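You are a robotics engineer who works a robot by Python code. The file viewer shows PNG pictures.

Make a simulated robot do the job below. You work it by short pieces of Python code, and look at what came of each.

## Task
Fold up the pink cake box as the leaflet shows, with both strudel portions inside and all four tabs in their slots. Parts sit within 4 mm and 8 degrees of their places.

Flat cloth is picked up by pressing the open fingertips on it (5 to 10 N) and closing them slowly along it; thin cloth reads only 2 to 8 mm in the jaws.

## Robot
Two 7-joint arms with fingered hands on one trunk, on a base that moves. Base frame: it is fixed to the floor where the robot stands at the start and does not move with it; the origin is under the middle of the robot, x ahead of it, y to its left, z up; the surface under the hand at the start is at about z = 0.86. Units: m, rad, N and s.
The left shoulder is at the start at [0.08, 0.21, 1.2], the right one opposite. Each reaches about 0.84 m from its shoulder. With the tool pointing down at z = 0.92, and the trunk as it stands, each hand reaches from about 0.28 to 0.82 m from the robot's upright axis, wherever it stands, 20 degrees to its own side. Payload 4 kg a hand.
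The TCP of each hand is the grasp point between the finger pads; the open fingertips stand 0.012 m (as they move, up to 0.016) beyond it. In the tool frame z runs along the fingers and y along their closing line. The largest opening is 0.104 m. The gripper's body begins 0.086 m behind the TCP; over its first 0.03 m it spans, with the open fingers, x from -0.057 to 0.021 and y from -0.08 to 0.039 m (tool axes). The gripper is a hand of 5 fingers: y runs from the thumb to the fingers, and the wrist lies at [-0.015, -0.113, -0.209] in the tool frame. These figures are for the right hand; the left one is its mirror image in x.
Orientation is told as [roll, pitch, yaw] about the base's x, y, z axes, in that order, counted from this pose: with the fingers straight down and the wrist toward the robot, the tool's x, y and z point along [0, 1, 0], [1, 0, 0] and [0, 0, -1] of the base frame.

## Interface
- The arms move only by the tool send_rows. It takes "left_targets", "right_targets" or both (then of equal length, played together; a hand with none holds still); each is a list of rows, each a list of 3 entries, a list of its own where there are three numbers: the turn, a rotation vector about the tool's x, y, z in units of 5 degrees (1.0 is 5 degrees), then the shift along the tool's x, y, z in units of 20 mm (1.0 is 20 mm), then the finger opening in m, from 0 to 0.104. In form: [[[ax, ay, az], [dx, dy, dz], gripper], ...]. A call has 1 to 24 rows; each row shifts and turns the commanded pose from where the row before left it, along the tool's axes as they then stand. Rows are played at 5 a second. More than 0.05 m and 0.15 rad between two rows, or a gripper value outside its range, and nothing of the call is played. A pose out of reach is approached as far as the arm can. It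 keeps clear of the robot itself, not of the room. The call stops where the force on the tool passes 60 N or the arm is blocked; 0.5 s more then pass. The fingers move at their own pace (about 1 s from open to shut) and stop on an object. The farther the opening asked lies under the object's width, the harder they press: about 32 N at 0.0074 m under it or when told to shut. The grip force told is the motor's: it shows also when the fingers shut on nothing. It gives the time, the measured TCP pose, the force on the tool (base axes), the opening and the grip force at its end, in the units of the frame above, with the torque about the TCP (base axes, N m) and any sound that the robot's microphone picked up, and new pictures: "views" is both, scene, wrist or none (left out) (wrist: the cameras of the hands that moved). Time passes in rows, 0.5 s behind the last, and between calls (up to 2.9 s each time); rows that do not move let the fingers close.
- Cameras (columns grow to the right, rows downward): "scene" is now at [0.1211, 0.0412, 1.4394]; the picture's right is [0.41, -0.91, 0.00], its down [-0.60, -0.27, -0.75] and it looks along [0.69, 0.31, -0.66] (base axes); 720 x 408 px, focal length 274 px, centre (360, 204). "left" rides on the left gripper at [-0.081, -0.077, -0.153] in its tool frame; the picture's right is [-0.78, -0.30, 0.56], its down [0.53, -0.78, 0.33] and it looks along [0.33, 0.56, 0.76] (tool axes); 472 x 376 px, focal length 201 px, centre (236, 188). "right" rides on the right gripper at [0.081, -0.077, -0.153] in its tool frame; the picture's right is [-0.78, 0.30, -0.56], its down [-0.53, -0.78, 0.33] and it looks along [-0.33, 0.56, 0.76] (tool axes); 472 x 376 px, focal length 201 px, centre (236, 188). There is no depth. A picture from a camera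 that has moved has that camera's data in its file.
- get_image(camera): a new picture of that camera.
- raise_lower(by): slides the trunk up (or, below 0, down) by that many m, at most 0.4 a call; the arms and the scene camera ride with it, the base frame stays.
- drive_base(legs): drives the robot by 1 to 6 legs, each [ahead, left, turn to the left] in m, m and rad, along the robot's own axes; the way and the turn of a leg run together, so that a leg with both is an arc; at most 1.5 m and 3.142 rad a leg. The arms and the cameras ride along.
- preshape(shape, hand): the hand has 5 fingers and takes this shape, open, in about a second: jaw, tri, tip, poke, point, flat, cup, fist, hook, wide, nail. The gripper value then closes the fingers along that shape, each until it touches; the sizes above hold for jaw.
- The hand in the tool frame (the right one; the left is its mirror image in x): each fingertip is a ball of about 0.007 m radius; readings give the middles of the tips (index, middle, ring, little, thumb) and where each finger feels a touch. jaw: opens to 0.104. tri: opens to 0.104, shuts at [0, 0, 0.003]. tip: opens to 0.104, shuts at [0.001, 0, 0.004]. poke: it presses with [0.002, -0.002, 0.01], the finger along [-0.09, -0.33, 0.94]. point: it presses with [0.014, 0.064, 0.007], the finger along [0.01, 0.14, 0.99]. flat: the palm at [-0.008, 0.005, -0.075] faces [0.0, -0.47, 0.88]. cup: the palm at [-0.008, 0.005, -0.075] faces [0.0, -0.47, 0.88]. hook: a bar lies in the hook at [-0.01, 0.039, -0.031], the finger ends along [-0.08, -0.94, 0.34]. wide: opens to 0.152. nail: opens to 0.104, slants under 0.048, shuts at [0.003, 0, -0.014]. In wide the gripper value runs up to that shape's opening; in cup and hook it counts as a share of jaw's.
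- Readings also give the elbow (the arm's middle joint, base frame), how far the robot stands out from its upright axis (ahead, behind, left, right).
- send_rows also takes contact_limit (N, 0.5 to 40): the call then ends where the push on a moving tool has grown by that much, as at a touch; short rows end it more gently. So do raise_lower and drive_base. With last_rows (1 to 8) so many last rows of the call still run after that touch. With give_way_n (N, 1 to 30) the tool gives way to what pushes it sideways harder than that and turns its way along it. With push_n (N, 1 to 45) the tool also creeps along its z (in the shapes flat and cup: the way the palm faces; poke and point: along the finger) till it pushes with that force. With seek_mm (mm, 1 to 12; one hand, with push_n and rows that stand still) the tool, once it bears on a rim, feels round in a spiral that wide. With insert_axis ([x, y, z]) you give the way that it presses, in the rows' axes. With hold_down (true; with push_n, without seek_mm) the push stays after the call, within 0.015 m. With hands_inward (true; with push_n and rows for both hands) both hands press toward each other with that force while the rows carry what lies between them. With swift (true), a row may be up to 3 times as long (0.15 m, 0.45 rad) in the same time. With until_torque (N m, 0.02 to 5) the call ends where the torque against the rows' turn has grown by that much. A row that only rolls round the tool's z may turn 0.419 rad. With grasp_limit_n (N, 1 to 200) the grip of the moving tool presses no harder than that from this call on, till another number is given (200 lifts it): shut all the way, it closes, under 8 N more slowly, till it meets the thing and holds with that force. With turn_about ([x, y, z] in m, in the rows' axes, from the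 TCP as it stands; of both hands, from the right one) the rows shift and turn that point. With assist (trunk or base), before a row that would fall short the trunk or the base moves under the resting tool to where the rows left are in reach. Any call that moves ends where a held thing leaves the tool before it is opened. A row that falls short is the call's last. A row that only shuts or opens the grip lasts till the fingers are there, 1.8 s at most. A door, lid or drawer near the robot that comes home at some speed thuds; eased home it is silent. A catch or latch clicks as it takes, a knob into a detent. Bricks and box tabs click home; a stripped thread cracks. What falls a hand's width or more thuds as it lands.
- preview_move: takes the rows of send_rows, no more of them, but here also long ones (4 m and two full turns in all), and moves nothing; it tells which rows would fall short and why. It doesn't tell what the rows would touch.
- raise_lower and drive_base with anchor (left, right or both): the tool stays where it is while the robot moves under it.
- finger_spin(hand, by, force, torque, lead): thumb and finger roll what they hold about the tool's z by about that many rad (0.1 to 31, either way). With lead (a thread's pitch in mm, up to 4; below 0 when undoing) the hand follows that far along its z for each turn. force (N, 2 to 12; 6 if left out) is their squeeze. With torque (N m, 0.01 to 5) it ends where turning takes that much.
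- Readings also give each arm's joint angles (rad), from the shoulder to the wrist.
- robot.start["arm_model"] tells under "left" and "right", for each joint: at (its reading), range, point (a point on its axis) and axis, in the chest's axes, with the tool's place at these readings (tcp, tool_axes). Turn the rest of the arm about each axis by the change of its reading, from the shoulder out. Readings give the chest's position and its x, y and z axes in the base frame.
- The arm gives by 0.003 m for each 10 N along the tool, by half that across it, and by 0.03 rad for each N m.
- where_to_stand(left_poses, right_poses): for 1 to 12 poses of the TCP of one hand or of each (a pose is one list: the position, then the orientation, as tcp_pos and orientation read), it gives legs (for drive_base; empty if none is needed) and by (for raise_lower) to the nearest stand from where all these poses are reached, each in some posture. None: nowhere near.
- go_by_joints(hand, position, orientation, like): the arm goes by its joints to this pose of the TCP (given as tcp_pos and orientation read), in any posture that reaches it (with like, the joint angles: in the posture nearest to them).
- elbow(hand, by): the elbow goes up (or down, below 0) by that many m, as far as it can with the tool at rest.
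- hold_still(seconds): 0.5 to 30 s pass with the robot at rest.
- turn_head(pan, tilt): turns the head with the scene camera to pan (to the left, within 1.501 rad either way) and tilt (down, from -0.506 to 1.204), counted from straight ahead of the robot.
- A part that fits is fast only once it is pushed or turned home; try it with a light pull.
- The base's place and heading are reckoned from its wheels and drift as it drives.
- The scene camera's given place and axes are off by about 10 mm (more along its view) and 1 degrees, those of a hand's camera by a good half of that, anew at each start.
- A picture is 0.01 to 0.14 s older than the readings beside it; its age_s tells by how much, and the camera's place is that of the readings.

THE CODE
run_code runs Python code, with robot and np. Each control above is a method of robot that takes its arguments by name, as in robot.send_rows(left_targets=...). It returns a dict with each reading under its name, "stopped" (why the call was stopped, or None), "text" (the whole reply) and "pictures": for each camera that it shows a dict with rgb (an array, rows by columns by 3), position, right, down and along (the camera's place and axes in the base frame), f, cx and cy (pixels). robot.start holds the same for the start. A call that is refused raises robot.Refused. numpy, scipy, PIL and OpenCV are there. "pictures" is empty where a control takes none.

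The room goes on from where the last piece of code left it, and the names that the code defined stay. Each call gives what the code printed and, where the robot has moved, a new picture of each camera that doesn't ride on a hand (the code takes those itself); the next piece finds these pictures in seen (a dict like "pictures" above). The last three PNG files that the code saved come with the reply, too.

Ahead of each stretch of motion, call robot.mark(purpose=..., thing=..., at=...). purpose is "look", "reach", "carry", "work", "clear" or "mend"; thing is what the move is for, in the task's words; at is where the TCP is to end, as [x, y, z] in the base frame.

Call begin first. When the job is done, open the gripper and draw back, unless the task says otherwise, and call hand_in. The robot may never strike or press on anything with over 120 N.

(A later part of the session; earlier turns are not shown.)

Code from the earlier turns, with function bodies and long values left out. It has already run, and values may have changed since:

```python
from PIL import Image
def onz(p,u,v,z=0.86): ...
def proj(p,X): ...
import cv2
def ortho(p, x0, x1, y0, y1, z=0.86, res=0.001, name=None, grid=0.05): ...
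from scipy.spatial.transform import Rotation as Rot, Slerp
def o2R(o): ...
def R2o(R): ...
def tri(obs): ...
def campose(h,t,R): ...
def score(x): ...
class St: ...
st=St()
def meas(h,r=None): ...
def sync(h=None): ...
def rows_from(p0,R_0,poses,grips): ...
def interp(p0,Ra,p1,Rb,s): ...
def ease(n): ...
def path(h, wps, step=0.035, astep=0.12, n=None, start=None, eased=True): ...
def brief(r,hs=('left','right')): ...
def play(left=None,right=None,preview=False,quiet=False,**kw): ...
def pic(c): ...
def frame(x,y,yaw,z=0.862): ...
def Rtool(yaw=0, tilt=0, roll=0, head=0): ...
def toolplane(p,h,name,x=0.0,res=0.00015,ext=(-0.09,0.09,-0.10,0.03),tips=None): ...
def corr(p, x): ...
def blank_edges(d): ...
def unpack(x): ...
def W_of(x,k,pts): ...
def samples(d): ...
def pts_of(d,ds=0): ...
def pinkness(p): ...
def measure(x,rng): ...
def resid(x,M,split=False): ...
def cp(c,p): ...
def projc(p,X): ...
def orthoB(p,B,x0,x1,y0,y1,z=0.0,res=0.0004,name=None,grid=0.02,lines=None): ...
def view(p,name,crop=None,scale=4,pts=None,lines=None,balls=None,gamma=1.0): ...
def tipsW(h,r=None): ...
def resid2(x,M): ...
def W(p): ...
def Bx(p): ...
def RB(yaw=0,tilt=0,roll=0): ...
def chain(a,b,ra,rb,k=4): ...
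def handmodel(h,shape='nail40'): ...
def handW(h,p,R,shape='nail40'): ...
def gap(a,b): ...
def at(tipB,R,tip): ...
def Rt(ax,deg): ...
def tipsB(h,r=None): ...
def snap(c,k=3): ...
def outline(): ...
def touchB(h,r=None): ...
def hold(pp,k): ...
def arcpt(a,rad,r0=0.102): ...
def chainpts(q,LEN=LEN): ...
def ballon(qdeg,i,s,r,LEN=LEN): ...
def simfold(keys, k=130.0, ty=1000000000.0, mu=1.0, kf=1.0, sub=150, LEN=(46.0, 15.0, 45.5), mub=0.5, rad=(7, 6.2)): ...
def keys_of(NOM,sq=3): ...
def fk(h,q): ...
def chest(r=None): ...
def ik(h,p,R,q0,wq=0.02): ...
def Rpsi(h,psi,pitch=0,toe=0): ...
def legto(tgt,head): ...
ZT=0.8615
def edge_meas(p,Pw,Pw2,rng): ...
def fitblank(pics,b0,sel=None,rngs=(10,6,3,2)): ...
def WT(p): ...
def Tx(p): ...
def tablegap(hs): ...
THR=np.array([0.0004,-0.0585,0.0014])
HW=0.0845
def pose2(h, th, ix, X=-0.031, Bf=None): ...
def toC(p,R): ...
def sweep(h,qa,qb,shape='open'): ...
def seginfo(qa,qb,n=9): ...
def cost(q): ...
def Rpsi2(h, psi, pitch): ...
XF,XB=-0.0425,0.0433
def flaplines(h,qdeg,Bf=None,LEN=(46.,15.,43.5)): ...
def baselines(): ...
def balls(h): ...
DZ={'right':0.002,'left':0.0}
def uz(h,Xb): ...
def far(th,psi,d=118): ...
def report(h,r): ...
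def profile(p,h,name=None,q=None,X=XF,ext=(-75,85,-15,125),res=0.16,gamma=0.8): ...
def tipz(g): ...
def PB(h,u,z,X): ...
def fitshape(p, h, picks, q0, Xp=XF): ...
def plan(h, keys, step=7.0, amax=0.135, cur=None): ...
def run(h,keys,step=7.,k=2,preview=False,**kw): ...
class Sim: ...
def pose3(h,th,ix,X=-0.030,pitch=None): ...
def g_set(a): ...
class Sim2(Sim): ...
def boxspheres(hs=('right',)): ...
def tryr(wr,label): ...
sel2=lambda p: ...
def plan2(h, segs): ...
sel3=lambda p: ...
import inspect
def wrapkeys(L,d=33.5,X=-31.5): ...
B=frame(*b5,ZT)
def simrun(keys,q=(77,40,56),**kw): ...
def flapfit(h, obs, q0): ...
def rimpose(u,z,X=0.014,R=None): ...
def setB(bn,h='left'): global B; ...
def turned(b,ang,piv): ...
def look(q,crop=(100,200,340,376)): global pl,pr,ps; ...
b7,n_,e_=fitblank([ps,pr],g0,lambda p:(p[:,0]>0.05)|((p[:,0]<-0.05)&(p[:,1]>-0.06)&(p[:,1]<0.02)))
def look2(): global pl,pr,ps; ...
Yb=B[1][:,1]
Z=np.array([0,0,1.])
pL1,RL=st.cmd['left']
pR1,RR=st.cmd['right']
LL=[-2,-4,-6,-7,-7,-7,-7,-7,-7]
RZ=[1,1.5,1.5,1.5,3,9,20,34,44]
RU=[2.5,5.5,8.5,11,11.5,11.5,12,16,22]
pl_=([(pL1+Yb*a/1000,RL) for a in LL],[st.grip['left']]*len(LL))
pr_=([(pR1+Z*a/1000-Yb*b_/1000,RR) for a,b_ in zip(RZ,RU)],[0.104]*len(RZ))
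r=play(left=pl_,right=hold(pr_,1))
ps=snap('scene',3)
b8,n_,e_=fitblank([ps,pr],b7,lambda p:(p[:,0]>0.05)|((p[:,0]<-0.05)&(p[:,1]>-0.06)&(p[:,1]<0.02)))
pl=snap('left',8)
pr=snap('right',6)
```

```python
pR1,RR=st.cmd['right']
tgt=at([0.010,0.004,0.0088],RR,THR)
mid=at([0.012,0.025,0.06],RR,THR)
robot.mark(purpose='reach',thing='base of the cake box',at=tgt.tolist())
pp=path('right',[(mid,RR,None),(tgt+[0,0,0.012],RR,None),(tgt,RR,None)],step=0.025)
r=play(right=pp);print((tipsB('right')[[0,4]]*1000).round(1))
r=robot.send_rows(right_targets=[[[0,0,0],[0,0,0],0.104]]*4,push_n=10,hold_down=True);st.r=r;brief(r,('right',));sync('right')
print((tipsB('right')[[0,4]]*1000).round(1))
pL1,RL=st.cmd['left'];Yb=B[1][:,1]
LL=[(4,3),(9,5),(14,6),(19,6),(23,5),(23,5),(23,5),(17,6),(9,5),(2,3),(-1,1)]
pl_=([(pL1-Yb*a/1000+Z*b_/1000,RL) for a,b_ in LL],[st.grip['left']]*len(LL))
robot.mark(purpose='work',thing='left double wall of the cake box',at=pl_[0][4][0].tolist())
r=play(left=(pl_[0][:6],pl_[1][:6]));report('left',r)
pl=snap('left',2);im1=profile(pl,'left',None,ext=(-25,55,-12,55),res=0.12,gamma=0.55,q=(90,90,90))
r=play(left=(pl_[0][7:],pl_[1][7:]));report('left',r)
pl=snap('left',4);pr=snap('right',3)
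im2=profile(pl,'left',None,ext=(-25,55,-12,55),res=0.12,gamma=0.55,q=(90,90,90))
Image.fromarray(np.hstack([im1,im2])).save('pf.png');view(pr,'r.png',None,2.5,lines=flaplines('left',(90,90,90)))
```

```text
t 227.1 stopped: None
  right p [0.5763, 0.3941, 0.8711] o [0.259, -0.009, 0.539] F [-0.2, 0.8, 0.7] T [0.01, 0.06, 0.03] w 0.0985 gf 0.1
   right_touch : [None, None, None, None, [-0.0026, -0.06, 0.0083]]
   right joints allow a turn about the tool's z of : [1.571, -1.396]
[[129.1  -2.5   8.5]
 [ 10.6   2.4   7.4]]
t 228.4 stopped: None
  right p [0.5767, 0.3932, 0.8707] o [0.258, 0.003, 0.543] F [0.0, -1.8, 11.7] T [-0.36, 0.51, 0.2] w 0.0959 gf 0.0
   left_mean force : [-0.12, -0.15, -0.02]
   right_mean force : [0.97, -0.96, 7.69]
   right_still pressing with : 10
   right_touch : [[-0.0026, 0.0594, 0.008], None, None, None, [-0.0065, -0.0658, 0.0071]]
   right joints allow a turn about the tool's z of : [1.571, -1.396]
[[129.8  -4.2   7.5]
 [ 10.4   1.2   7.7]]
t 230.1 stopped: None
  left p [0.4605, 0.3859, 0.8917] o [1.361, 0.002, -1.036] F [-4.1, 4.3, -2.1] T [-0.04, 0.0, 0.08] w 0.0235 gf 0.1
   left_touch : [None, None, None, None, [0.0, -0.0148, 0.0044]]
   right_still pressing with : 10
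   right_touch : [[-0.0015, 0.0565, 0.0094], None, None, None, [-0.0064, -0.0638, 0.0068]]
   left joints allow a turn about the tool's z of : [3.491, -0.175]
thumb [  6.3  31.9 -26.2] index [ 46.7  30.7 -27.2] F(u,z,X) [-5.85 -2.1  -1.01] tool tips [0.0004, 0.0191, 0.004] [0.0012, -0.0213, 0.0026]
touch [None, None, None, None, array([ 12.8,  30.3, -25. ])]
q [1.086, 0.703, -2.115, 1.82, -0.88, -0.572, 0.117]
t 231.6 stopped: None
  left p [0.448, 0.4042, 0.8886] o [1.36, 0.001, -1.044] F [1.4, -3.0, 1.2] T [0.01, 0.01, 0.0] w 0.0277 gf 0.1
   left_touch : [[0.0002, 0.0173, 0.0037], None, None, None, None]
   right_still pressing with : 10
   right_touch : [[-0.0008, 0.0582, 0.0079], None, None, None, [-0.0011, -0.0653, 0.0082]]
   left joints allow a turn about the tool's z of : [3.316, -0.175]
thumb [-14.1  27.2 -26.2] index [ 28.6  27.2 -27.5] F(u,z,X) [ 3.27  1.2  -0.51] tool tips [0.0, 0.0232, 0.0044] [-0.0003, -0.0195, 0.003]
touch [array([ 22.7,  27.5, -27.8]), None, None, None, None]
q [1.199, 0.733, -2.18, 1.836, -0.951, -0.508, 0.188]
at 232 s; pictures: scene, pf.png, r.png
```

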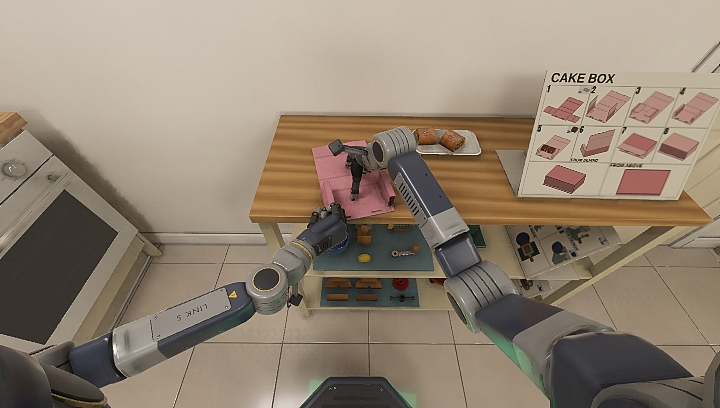

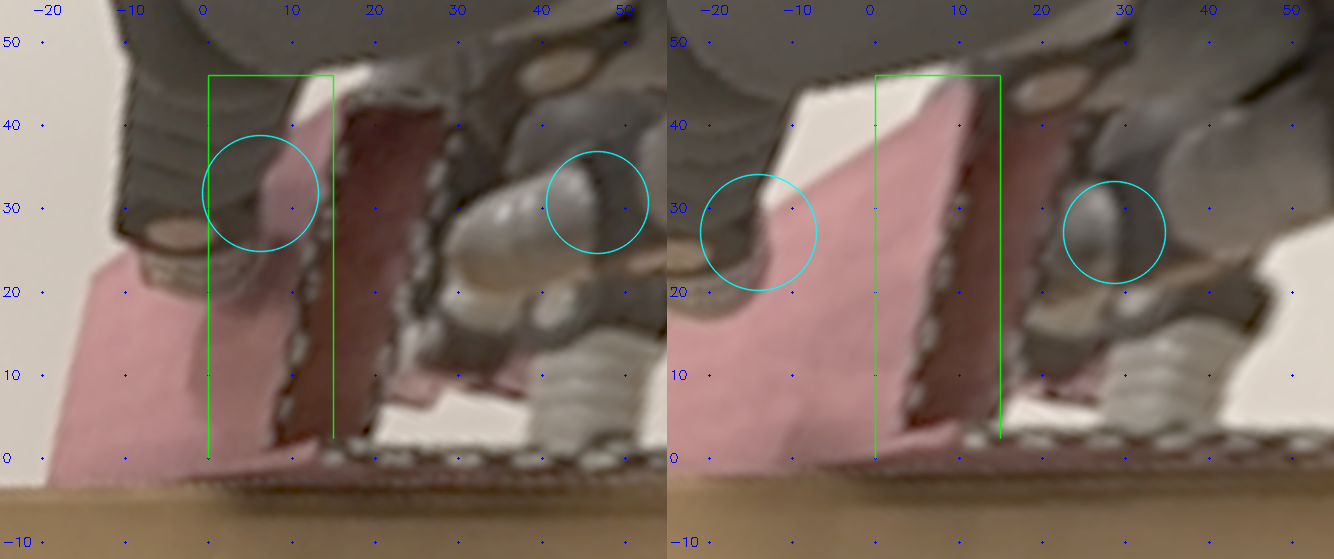

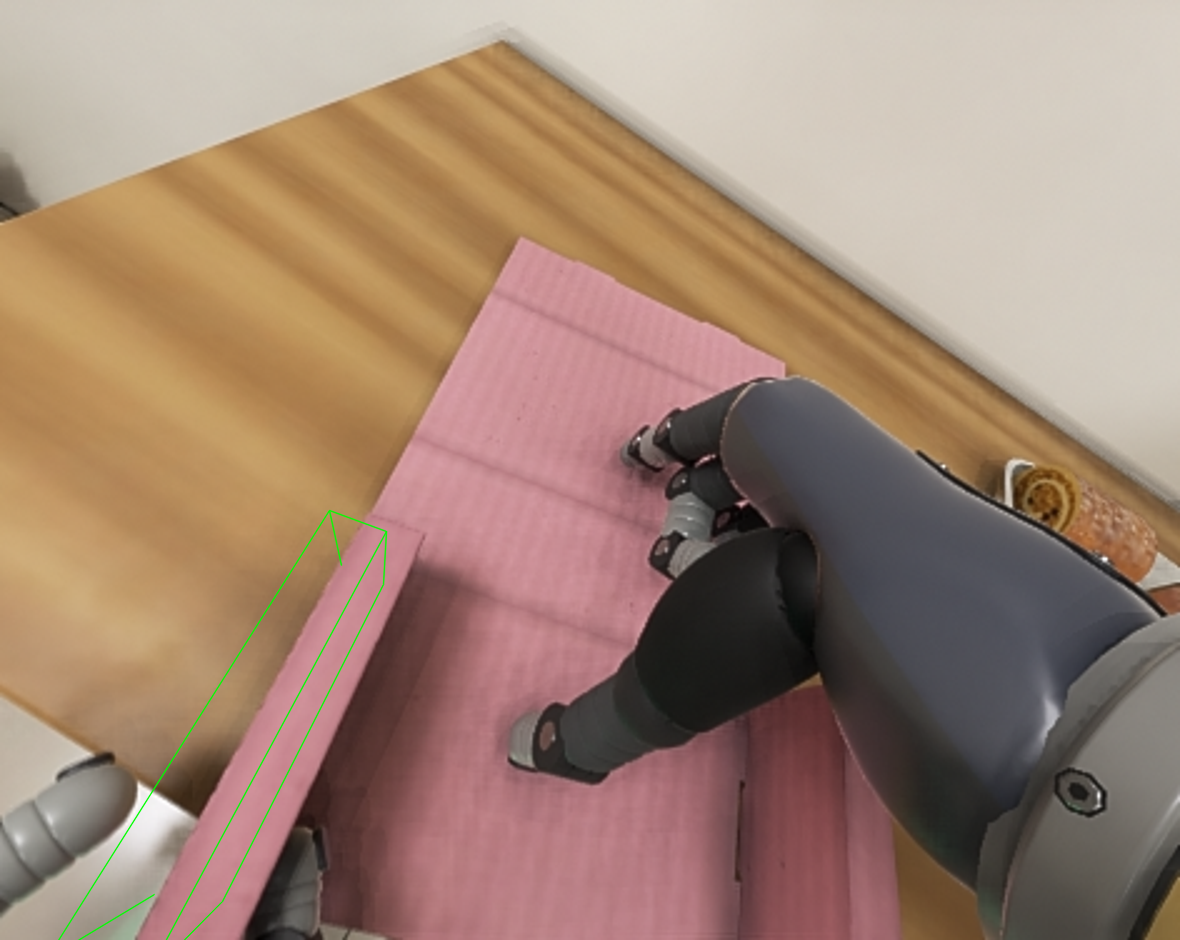

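```python
pL2,RL=st.cmd['left']
robot.mark(purpose='mend',thing='left double wall of the cake box',at=(pL2+Yb*0.005).tolist())
ims=[]
r=play(left=([(pL2+Yb*0.002,RL),(pL2+Yb*0.004,RL),(pL2+Yb*0.004,RL),(pL2+Yb*0.004,RL)],[st.grip['left']]*4));report('left',r)
pl=snap('left',4);pr=snap('right',3)
profile(pl,'left','pf.png',ext=(-25,55,-12,55),res=0.09,gamma=0.55,q=(90,90,90));view(pr,'r.png',(40,180,380,376),3.5,lines=flaplines('left',(90,90,90))+baselines())
```

```text
t 233.6 stopped: None
  left p [0.4452, 0.4079, 0.8882] o [1.36, 0.0, -1.042] F [1.4, -1.1, 1.3] T [0.02, 0.0, 0.0] w 0.0266 gf 0.0
   left_mean force : [1.64, -1.45, 0.96]
   left_touch : [[-0.002, 0.0122, 0.0031], None, None, None, None]
   right_mean force : [-2.34, 2.76, 11.38]
   right_still pressing with : 10
   right_touch : [[-0.0004, 0.0598, 0.0082], None, None, None, [-0.0035, -0.0636, 0.0075]]
   left joints allow a turn about the tool's z of : [3.316, -0.175]
   heard : click, click, click
thumb [-18.7  26.8 -26.5] index [ 18.1  25.6 -28.9] F(u,z,X) [2.12 0.96 0.55] tool tips [-0.0015, 0.0174, 0.0032] [-0.0003, -0.0195, 0.003]
touch [array([ 12.9,  25.1, -28.8]), None, None, None, None]
q [1.218, 0.742, -2.19, 1.843, -0.958, -0.503, 0.197]
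at 234 s; pictures: scene, pf.png, r.png
```

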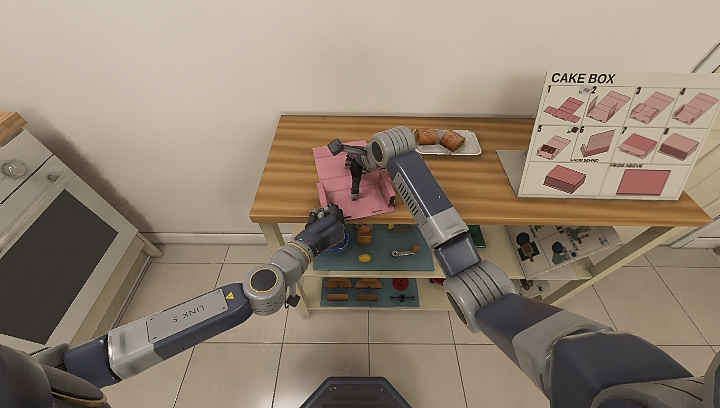

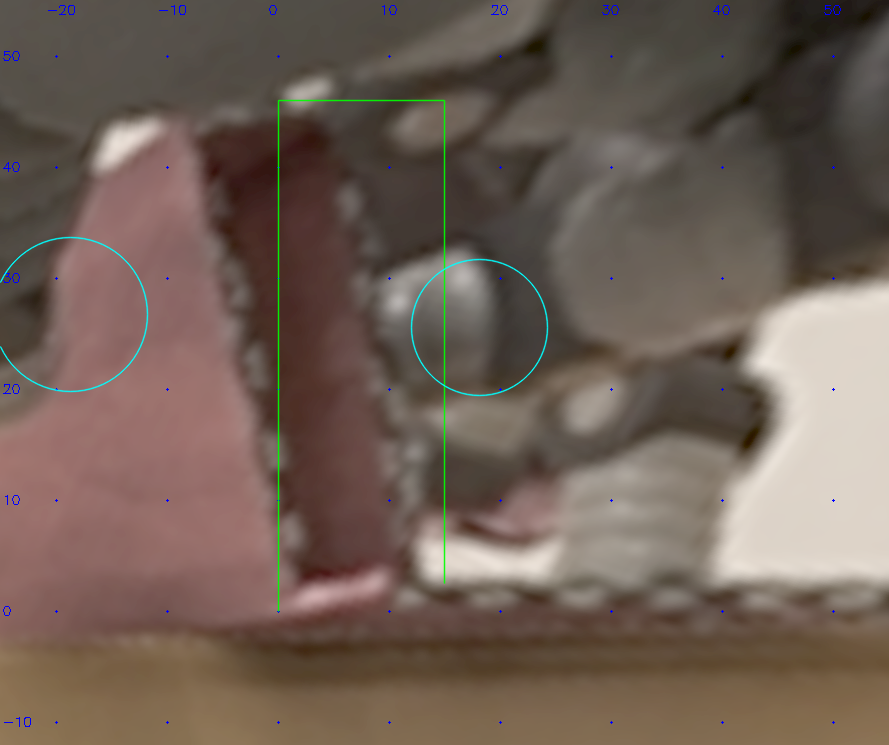

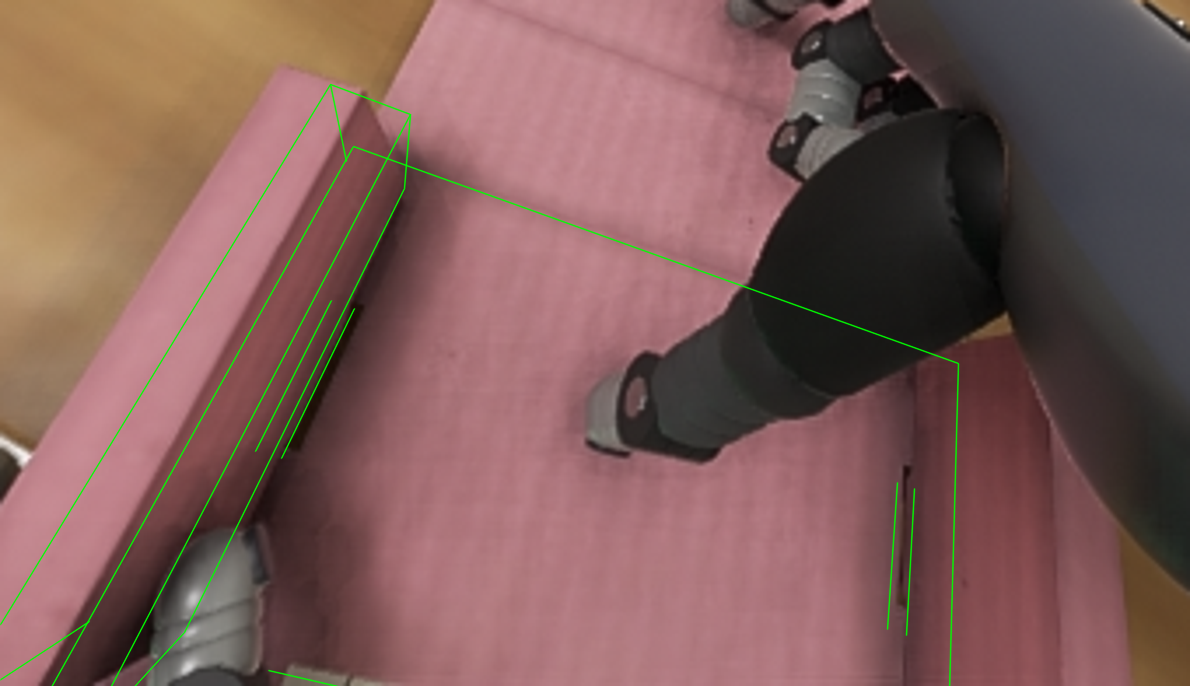

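```python
def wallangle(p,h='left',zs=(8,14,20,26,32),ext=(-25,55,-12,55),res=0.1):
    sg=-1 if h=='right' else 1;out=[]
    for z in zs:
        us=np.arange(-20,35,res);v=0
        for dz in np.arange(-3,3.1,0.5):
            Pb=np.stack([np.full_like(us,XF),sg*(HW-us/1000),np.full_like(us,(z+dz)/1000-0.001+DZ[h])],-1)
            uv=(proj(p,Pb@B[1].T+B[0])-0.5).astype('float32')
            v=v+cv2.remap(np.asarray(p['rgb']).astype('float32'),uv[None,:,0],uv[None,:,1],cv2.INTER_LINEAR)[0]
        red=v[:,0]/13;k=int(7/res);m=np.convolve(red,np.ones(k)/k,'valid')
        i=np.argmin(m[:int(38/res)]);seg=red[:i+k//2];thr=(m[i]+np.median(red[max(0,i-80):max(1,i-30)]))/2
        j=np.where(seg>thr)[0];out.append(us[j[-1]] if len(j) else np.nan)
    out=np.array(out);c=np.polyfit(zs,out,1);return round(90+np.degrees(np.arctan(c[0])),1),round(c[1],1),out.round(1)
print(wallangle(pl))
pL3,RL=st.cmd['left']
robot.mark(purpose='mend',thing='left double wall of the cake box',at=(pL3-Yb*0.012+Z*0.013).tolist())
g=st.grip['left'];mk=lambda L:([(pL3-Yb*a/1000+Z*b_/1000,RL) for a,b_ in L],[g]*len(L))
r=play(left=mk([(3,2),(3.5,8),(3,13),(5,13),(7,13),(7,13),(7,13)]));report('left',r)
pl=snap('left',3);print(wallangle(pl));ims=[profile(pl,'left',None,ext=(-25,45,-12,55),res=0.14,gamma=0.55,q=(90,90,90))]
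for a in (9.5,12):
    if r.get('heard'): break
    r=play(left=mk([(a,13)]*3));report('left',r)
    pl=snap('left',3);print(wallangle(pl));ims.append(profile(pl,'left',None,ext=(-25,45,-12,55),res=0.14,gamma=0.55,q=(90,90,90)))
Image.fromarray(np.hstack(ims)).save('pf.png')
```

```text
(np.float64(99.5), np.float64(-1.6), array([-0.3, -1.7, -2.8, 18.9, -5.6]))
t 236.3 stopped: None
  left p [0.4492, 0.4019, 0.9013] o [1.36, 0.001, -1.042] F [-1.0, 0.6, -0.2] T [0.01, -0.01, -0.01] w 0.024 gf 0.1
   left_mean force : [-0.72, 0.57, 0.1]
   left_touch : [None, None, None, None, [0.0012, -0.0141, 0.0039]]
   right_mean force : [-1.12, 0.86, 11.4]
   right_still pressing with : 10
   right_touch : [[-0.0034, 0.055, 0.0092], None, None, None, [-0.0069, -0.0642, 0.0069]]
   left joints allow a turn about the tool's z of : [3.316, -0.175]
thumb [-13.   38.8 -24.9] index [ 26.9  40.3 -28.2] F(u,z,X) [-0.87  0.1  -0.28] tool tips [0.0003, 0.0189, 0.0036] [-0.001, -0.0211, 0.0048]
touch [None, None, None, None, array([ -6. ,  41.2, -25.7])]
q [1.161, 0.764, -2.157, 1.874, -0.871, -0.548, 0.138]
(np.float64(122.3), np.float64(-15.6), array([-15.6,   0.2,  -1.6,  -2.4,   4.7]))
t 237.8 stopped: None
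  left p [0.4499, 0.3989, 0.9033] o [1.36, 0.001, -1.042] F [0.6, 0.9, 0.3] T [0.02, 0.01, 0.02] w 0.0268 gf 0.0
   left_mean force : [0.27, 0.77, 0.02]
   left_touch : [None, None, None, None, [0.0015, -0.0131, 0.0037]]
   right_mean force : [0.19, 0.74, 11.46]
   right_still pressing with : 10
   right_touch : [[-0.0045, 0.0541, 0.0103], None, None, None, [-0.0057, -0.0646, 0.0072]]
   left joints allow a turn about the tool's z of : [3.316, -0.175]
thumb [ -8.8  42.5 -27.9] index [ 29.7  42.3 -29.3] F(u,z,X) [-0.49  0.02  0.65] tool tips [0.0003, 0.0189, 0.0036] [0.0002, -0.0197, 0.0026]
touch [None, None, None, None, array([ -2.2,  43.5, -27. ])]
q [1.15, 0.763, -2.15, 1.873, -0.862, -0.553, 0.133]
(np.float64(74.2), np.float64(6.5), array([-0.6, 11.1, -1.7, -2.1, -2.5]))
t 239.9 stopped: None
  left p [0.4517, 0.3978, 0.9003] o [1.36, 0.001, -1.042] F [-1.2, 1.4, -0.2] T [0.0, 0.0, 0.02] w 0.0251 gf 0.1
   left_mean force : [-0.39, 0.45, 0.45]
   left_touch : [None, None, None, None, [0.0011, -0.0144, 0.004]]
   right_mean force : [0.53, -0.01, 10.46]
   right_still pressing with : 10
   right_touch : [[-0.0041, 0.0543, 0.0102], None, None, None, [-0.0049, -0.063, 0.0078]]
   left joints allow a turn about the tool's z of : [3.316, -0.175]
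thumb [ -8.   38.8 -26.7] index [ 31.7  39.3 -28.4] F(u,z,X) [-0.59  0.45 -0.07] tool tips [0.0003, 0.0189, 0.0036] [-0.0004, -0.0208, 0.003]
touch [None, None, None, None, array([ -1.5,  40.1, -25.8])]
q [1.138, 0.754, -2.143, 1.866, -0.864, -0.557, 0.129]
(np.float64(75.8), np.float64(8.3), array([ 1.2, 14.1,  0.3,  0.3,  0.5]))
at 240 s; pictures: scene, pf.png
```

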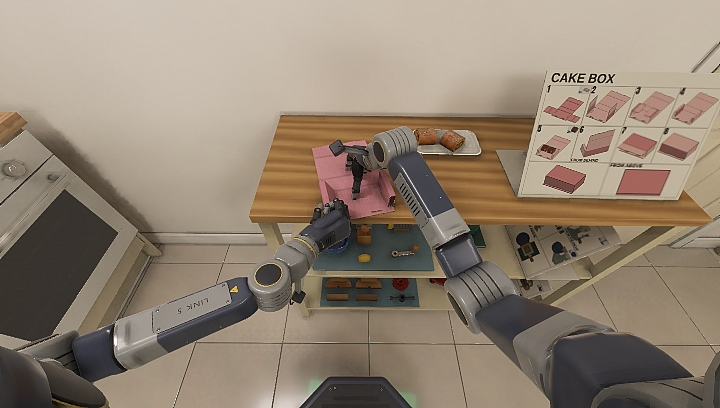

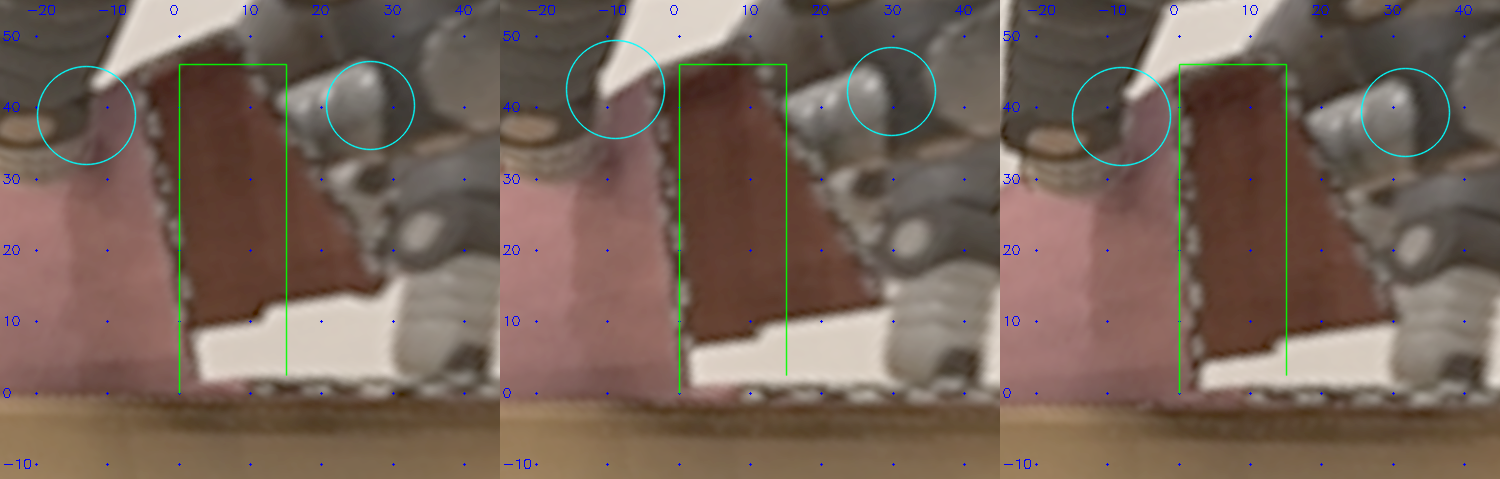

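```python
ps=snap('scene',3);pr=snap('right',3)
selA=lambda p:(p[:,0]>0.05)|((p[:,0]<-0.05)&(p[:,1]>-0.06)&(p[:,1]<0.02))
b9,n_,e_=fitblank([ps,pr],b8,selA);print(b8,b9,n_,e_)
setB(b9);report('left',st.r)
print('cmd-meas',(st.cmd['left'][0]-meas('left')[0]).round(4))
profile(pl,'left','pf.png',ext=(-25,45,-12,55),res=0.09,gamma=0.55,q=(88,84,73))
view(pr,'r.png',(40,180,380,376),3.5,lines=flaplines('left',(88,84,73))+baselines())
```

```text
[0.5174 0.3552 0.5907] [0.5212 0.3536 0.6139] 72 0.27
thumb [-12.2  38.8 -26.8] index [ 27.5  39.3 -29.4] F(u,z,X) [-0.59  0.45 -0.06] tool tips [0.0003, 0.0189, 0.0036] [-0.0004, -0.0208, 0.003]
touch [None, None, None, None, array([ -5.7,  40.1, -26. ])]
q [1.138, 0.754, -2.143, 1.866, -0.864, -0.557, 0.129]
cmd-meas [ 0.0002 -0.0011  0.0021]
at 243 s; pictures: pf.png, r.png
```

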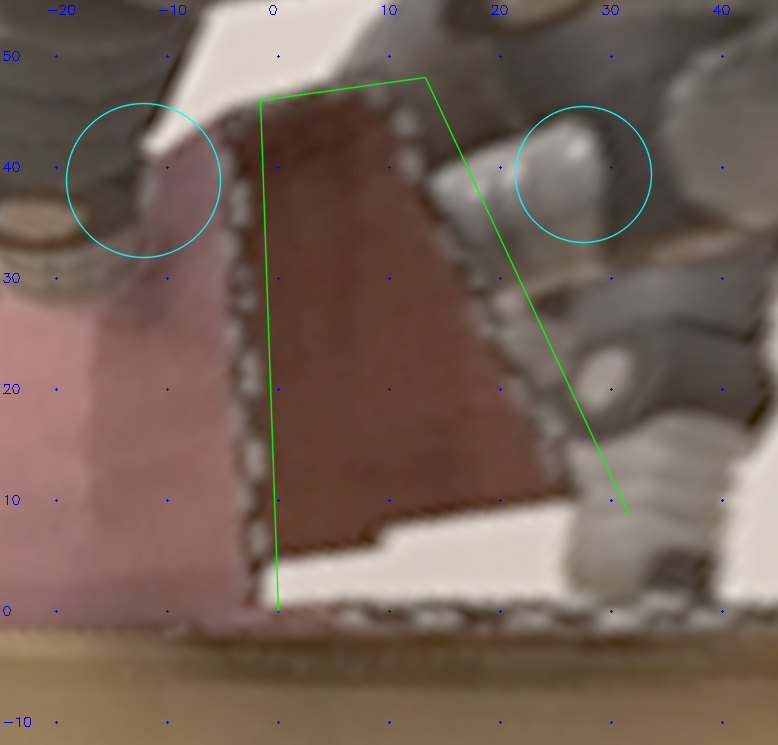

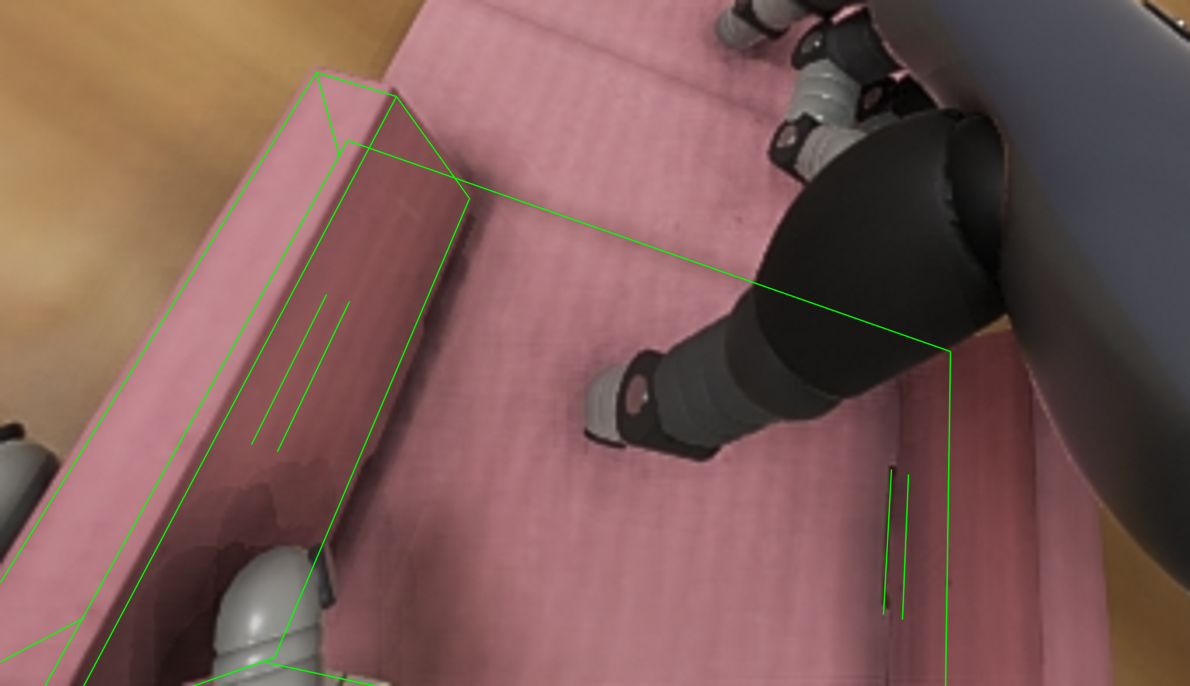

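```python
sync('left');st.key=np.array([-12.2,38.8,27.5,39.3,-28.])
d=33.5
keys=wrapkeys([((-10.7,39.5),180),((-10.5,39.5),190),((-10.3,40),200),((-10.2,40),208),((-10.2,40),215)],d=d,X=-28)
P_=[pose3('left',k[0],k[1],X=k[2]/1000) for k in keys]
g=P_[0][2];print(g,[np.round(k[1],1) for k in keys])
print('turn to first',np.degrees(Rot.from_matrix(st.cmd['left'][1].T@P_[0][1]).magnitude()))
robot.mark(purpose='mend',thing='left tab of the cake box',at=P_[-1][0].tolist())
pp,kk=plan('left',keys,3.5)
pp=([pp[0][0]]+list(pp[0]),[g]*(len(pp[0])+1))
r=play(left=hold(pp,2));st.key=kk[-1];report('left',r)
pl=snap('left',4);pr=snap('right',3)
profile(pl,'left','pf.png',ext=(-25,45,-12,55),res=0.09,gamma=0.55,q=(90,90,90))
view(pr,'r.png',(40,180,380,376),3.5,lines=flaplines('left',(90,90,90))+baselines())
```

```text
0.018127964557702138 [array([22.8, 39.5]), array([22.5, 33.7]), array([21.2, 28.5]), array([19.4, 24.3]), array([17.2, 20.8])]
turn to first 9.878189398341167
Traceback (most recent call last):
  File "code94", line 10, in <module>
    r=play(left=hold(pp,2));st.key=kk[-1];report('left',r)
  File "code5", line 54, in play
    r=robot.send_rows(**a,**kw);st.r=r
Refused: row 1 steps farther than a row can; nothing moved
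at 243 s; pictures: scene
```

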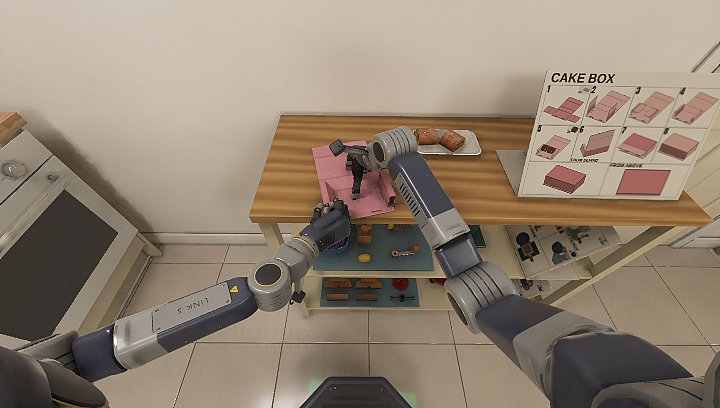

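```python
pp,kk=plan('left',keys,3.5) if False else (None,None)
P0=st.cmd['left']
seq=[interp(P0[0],P0[1],P_[0][0],P_[0][1],0.5),(P_[0][0],P_[0][1])]
for a_,b_ in zip(P_,P_[1:]): seq+=[interp(a_[0],a_[1],b_[0],b_[1],0.5),(b_[0],b_[1])]
r=play(left=hold((seq,[g]*len(seq)),2));st.key=np.r_[keys[-1][0],keys[-1][1],-28];report('left',r)
pl=snap('left',4);pr=snap('right',3)
profile(pl,'left','pf.png',ext=(-25,45,-12,55),res=0.09,gamma=0.55,q=(90,90,90))
view(pr,'r.png',(40,180,380,376),3.5,lines=flaplines('left',(90,90,90))+baselines())
```

```text
t 247.1 stopped: stopped in row 8 (left hand): the held thing left the tool; the commanded pose is now the measured one
  left p [0.453, 0.3991, 0.8945] o [1.396, 0.388, -0.873] F [-0.4, 0.5, -0.6] T [0.02, 0.03, -0.03] w 0.0186 gf 0.0
   right_still pressing with : 10
   right_touch : [[-0.0041, 0.0553, 0.0097], None, None, None, [-0.0039, -0.063, 0.0075]]
   left joints allow a turn about the tool's z of : [1.571, -3.142]
   stopped in row 8 (left hand) : the held thing left the tool; the commanded pose is now the measured one
thumb [ -8.8  39.8 -27.9] index [ 21.7  26.2 -24.2] F(u,z,X) [-0.64 -0.6  -0.04] tool tips [-0.0011, 0.016, 0.0045] [-0.0004, -0.0176, 0.0032]
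q [0.813, 0.709, -1.965, 1.866, -0.515, -1.042, -0.421]
at 248 s; pictures: scene, pf.png, r.png
```

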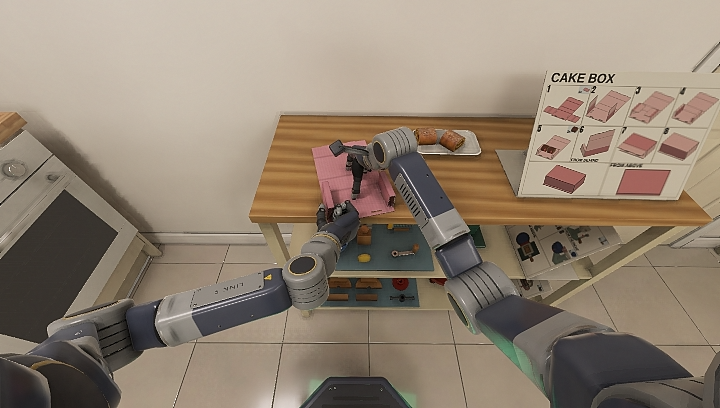

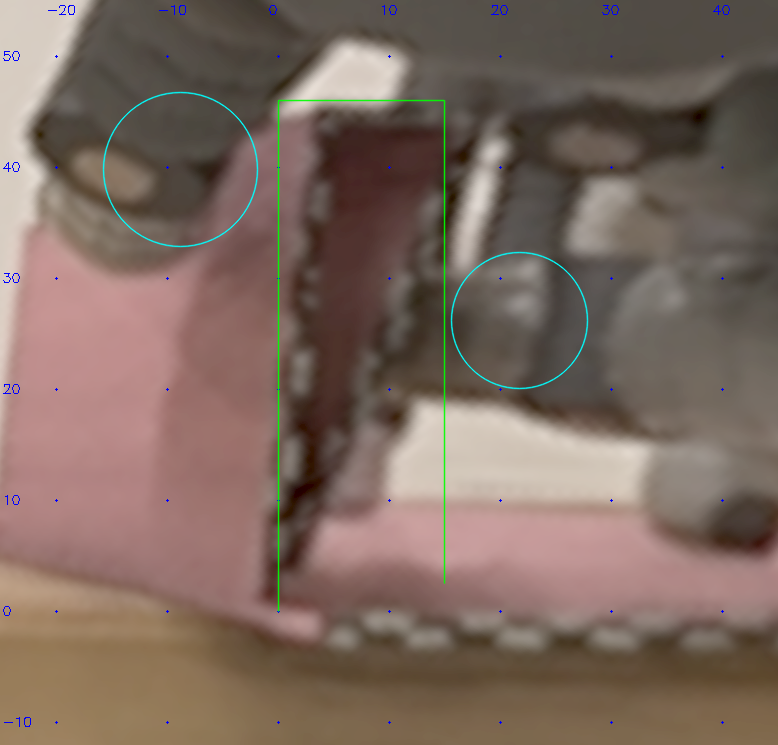

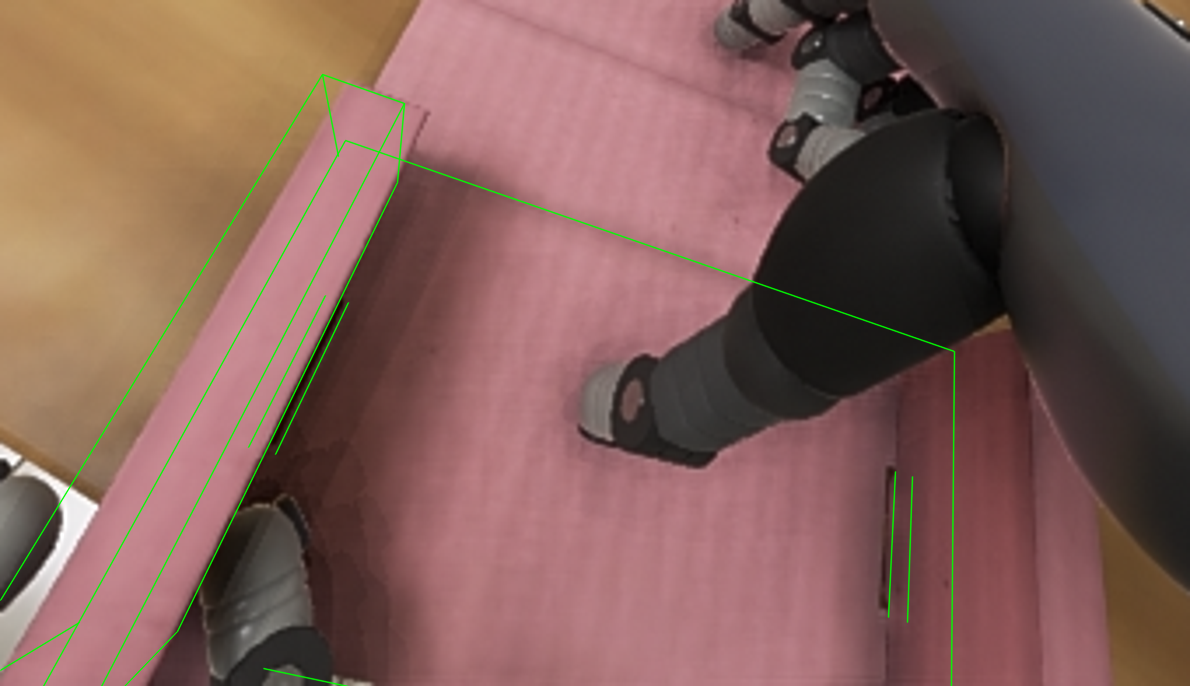

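```python
sync('left');st.key=np.array([-8.8,39.8,21.7,26.2,-26.])
keys=[((-22,42),(25,31),-26),((-27,42),(23,38),-26),((-31,42),(19,39),-26),((-34,42),(15.5,39.5),-26)]
p_,_,_=pose3('left',*keys[-1][:2],X=-0.026)
robot.mark(purpose='mend',thing='left inner wall of the cake box',at=p_.tolist())
pp,cur=plan2('left',[(keys[:2],8),(keys[2:],3)]);G=np.maximum.accumulate(pp[1]);G[:]=G[-1];G[0]=0.026;G[1]=0.031;print(G)
r=play(left=hold((pp[0],G.tolist()),2),grasp_limit_n=1);st.key=cur;report('left',r)
def look3(q=(90,90,90)):
    global pl,pr
    pl=snap('left',4);pr=snap('right',3)
    profile(pl,'left','pf.png',ext=(-25,45,-12,55),res=0.09,gamma=0.55,q=q)
    view(pr,'r.png',(40,180,380,376),3.5,lines=flaplines('left',q)+baselines())
look3()
```

```text
[0.026  0.031  0.0349 0.0349 0.0349 0.0349]
t 250.6 stopped: None
  left p [0.4448, 0.4122, 0.9016] o [1.368, 0.054, -0.871] F [0.0, -1.3, 0.4] T [-0.01, 0.0, -0.02] w 0.0327 gf 0.0
   left_mean force : [0.15, -1.31, -0.14]
   left_touch : [[0.0011, 0.0183, 0.0047], None, None, None, None]
   right_mean force : [0.77, -0.85, 9.39]
   right_still pressing with : 10
   right_touch : [[-0.0036, 0.0549, 0.0099], None, None, None, [-0.0038, -0.0627, 0.0081]]
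   left joints allow a turn about the tool's z of : [2.269, -2.967]
thumb [-32.5  41.5 -27.6] index [ 16.   38.8 -23.1] F(u,z,X) [ 1.16 -0.14 -0.63] tool tips [-0.0003, 0.0239, 0.0037] [-0.0003, -0.0249, 0.0034]
touch [array([ 10.4,  40.2, -22.3]), None, None, None, None]
q [1.108, 0.67, -2.129, 1.883, -0.815, -0.782, -0.012]
at 251 s; pictures: scene, pf.png, r.png
```

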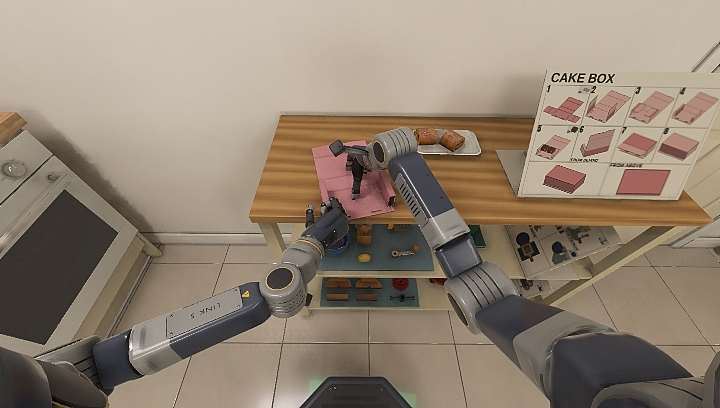

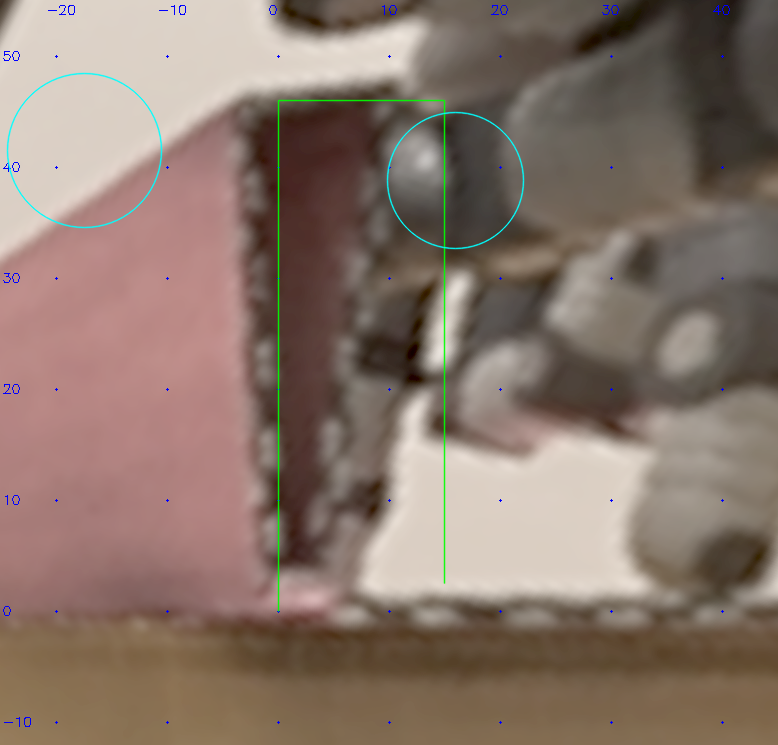

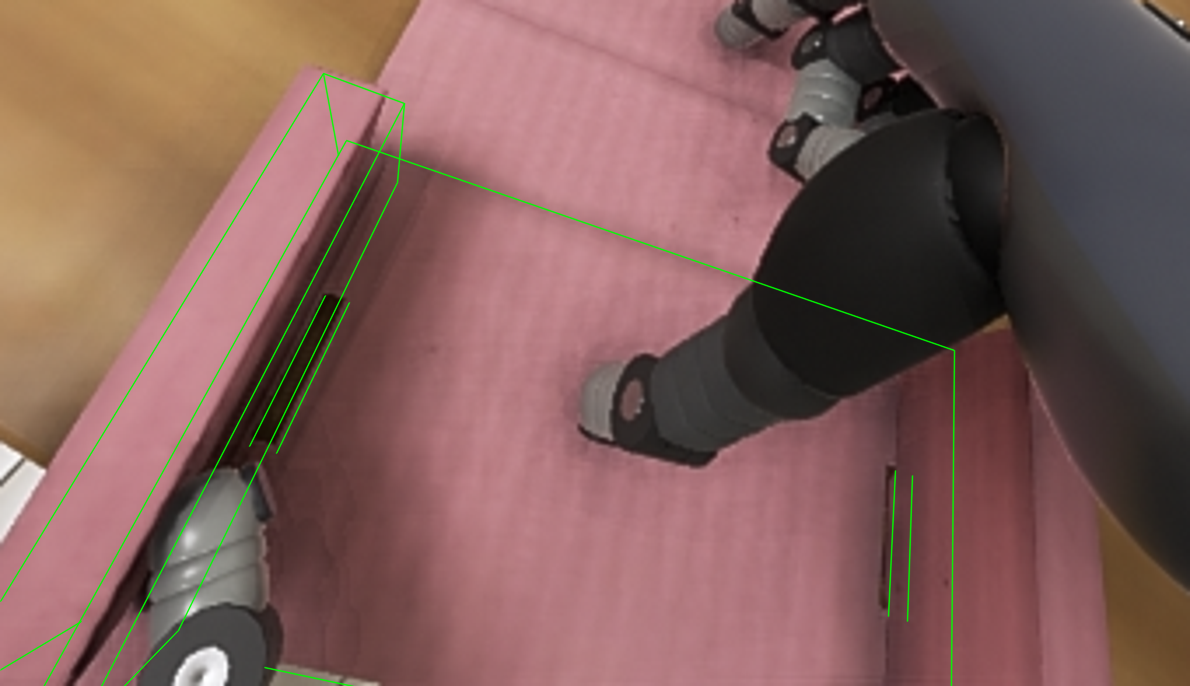

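```python
ims=[profile(pl,'left',None,ext=(-15,30,-8,55),res=0.1,gamma=0.55,q=(90,90,90))]
for i in range(2):
    r=robot.hold_still(seconds=2.5);st.r=r;print(r['clock'],r.get('heard'));report('left',r)
    pl=snap('left',3);ims.append(profile(pl,'left',None,ext=(-15,30,-8,55),res=0.1,gamma=0.55,q=(90,90,90)))
Image.fromarray(np.hstack(ims)).save('pf.png')
```

```text
255.8 None
thumb [-32.5  41.4 -27.6] index [ 16.   38.7 -23. ] F(u,z,X) [ 0.87  0.43 -0.11] tool tips [-0.0003, 0.0239, 0.0037] [-0.0003, -0.0249, 0.0034]
touch [array([ 11. ,  38.1, -23.4]), None, None, None, None]
q [1.108, 0.67, -2.129, 1.883, -0.815, -0.782, -0.012]
258.6 None
thumb [-32.4  41.4 -27.6] index [ 16.1  38.7 -23.1] F(u,z,X) [ 0.95  0.35 -0.13] tool tips [-0.0003, 0.0239, 0.0037] [-0.0003, -0.0249, 0.0034]
touch [array([  9.4,  39.3, -22.8]), None, None, None, None]
q [1.108, 0.67, -2.129, 1.883, -0.815, -0.782, -0.012]
at 259 s; pictures: scene, pf.png
```

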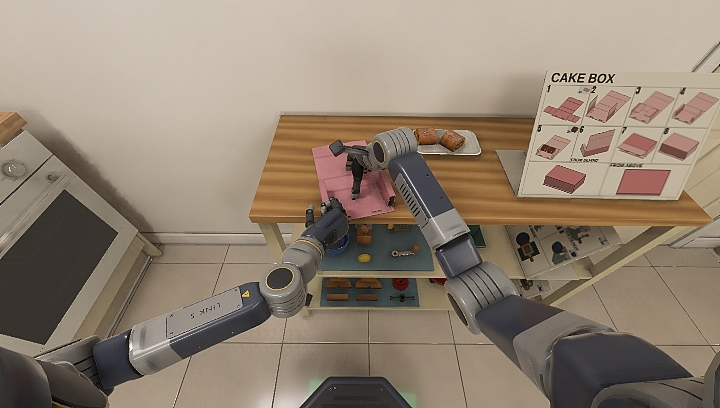

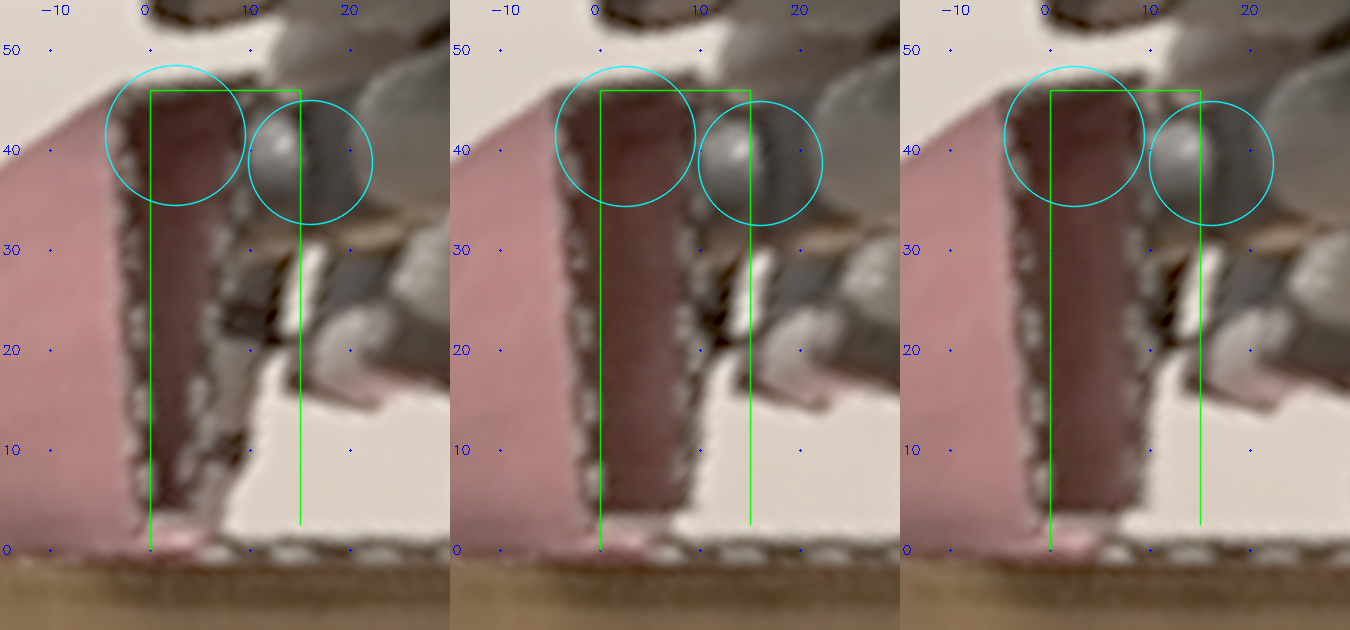

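```python
g=st.grip['left'];d_=g*1000+15.5
keys=[((ix[0]-d_,ix[1]+2),ix,-24) for ix in ((19.5,42),(20.5,49),(17,55.5),(11.5,57))]
P_=[pose3('left',k[0],k[1],X=k[2]/1000) for k in keys]
robot.mark(purpose='mend',thing='left rim of the cake box',at=P_[-1][0].tolist())
r=play(left=hold(([(a[0],a[1]) for a in P_],[g]*len(P_)),2));st.key=np.r_[keys[-1][0],keys[-1][1],-24];report('left',r)
ims=[]
for i in range(2):
    pl=snap('left',4);ims.append(profile(pl,'left',None,ext=(-15,30,-8,65),res=0.1,gamma=0.55,q=(90,90,90)))
    if i==0: r=robot.hold_still(seconds=1.5);st.r=r;print(r.get('heard'))
Image.fromarray(np.hstack(ims)).save('pf.png');pr=snap('right',3)
view(pr,'r.png',(40,180,380,376),3.5,lines=flaplines('left',(90,90,90))+baselines())
```

```text
t 260.3 stopped: None
  left p [0.4438, 0.4194, 0.9194] o [1.367, 0.046, -0.871] F [0.2, 0.3, 0.4] T [-0.01, -0.02, -0.03] w 0.0354 gf 0.1
   left_mean force : [0.05, -0.1, -0.36]
   left_touch : [[-0.0049, 0.022, 0.0051], None, None, None, None]
   right_mean force : [1.2, -1.19, 9.11]
   right_still pressing with : 10
   right_touch : [[-0.0047, 0.0553, 0.0091], None, None, None, [-0.0031, -0.0638, 0.0079]]
   left joints allow a turn about the tool's z of : [2.269, -3.142]
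thumb [-39.   59.1 -24.3] index [ 10.6  57.5 -19.7] F(u,z,X) [ 0.11 -0.36 -0.02] tool tips [0.0005, 0.0249, 0.0035] [-0.0003, -0.0249, 0.0034]
touch [array([  7.4,  52.1, -19.5]), None, None, None, None]
q [1.114, 0.709, -2.108, 1.939, -0.749, -0.792, -0.049]
None
at 263 s; pictures: scene, pf.png, r.png
```

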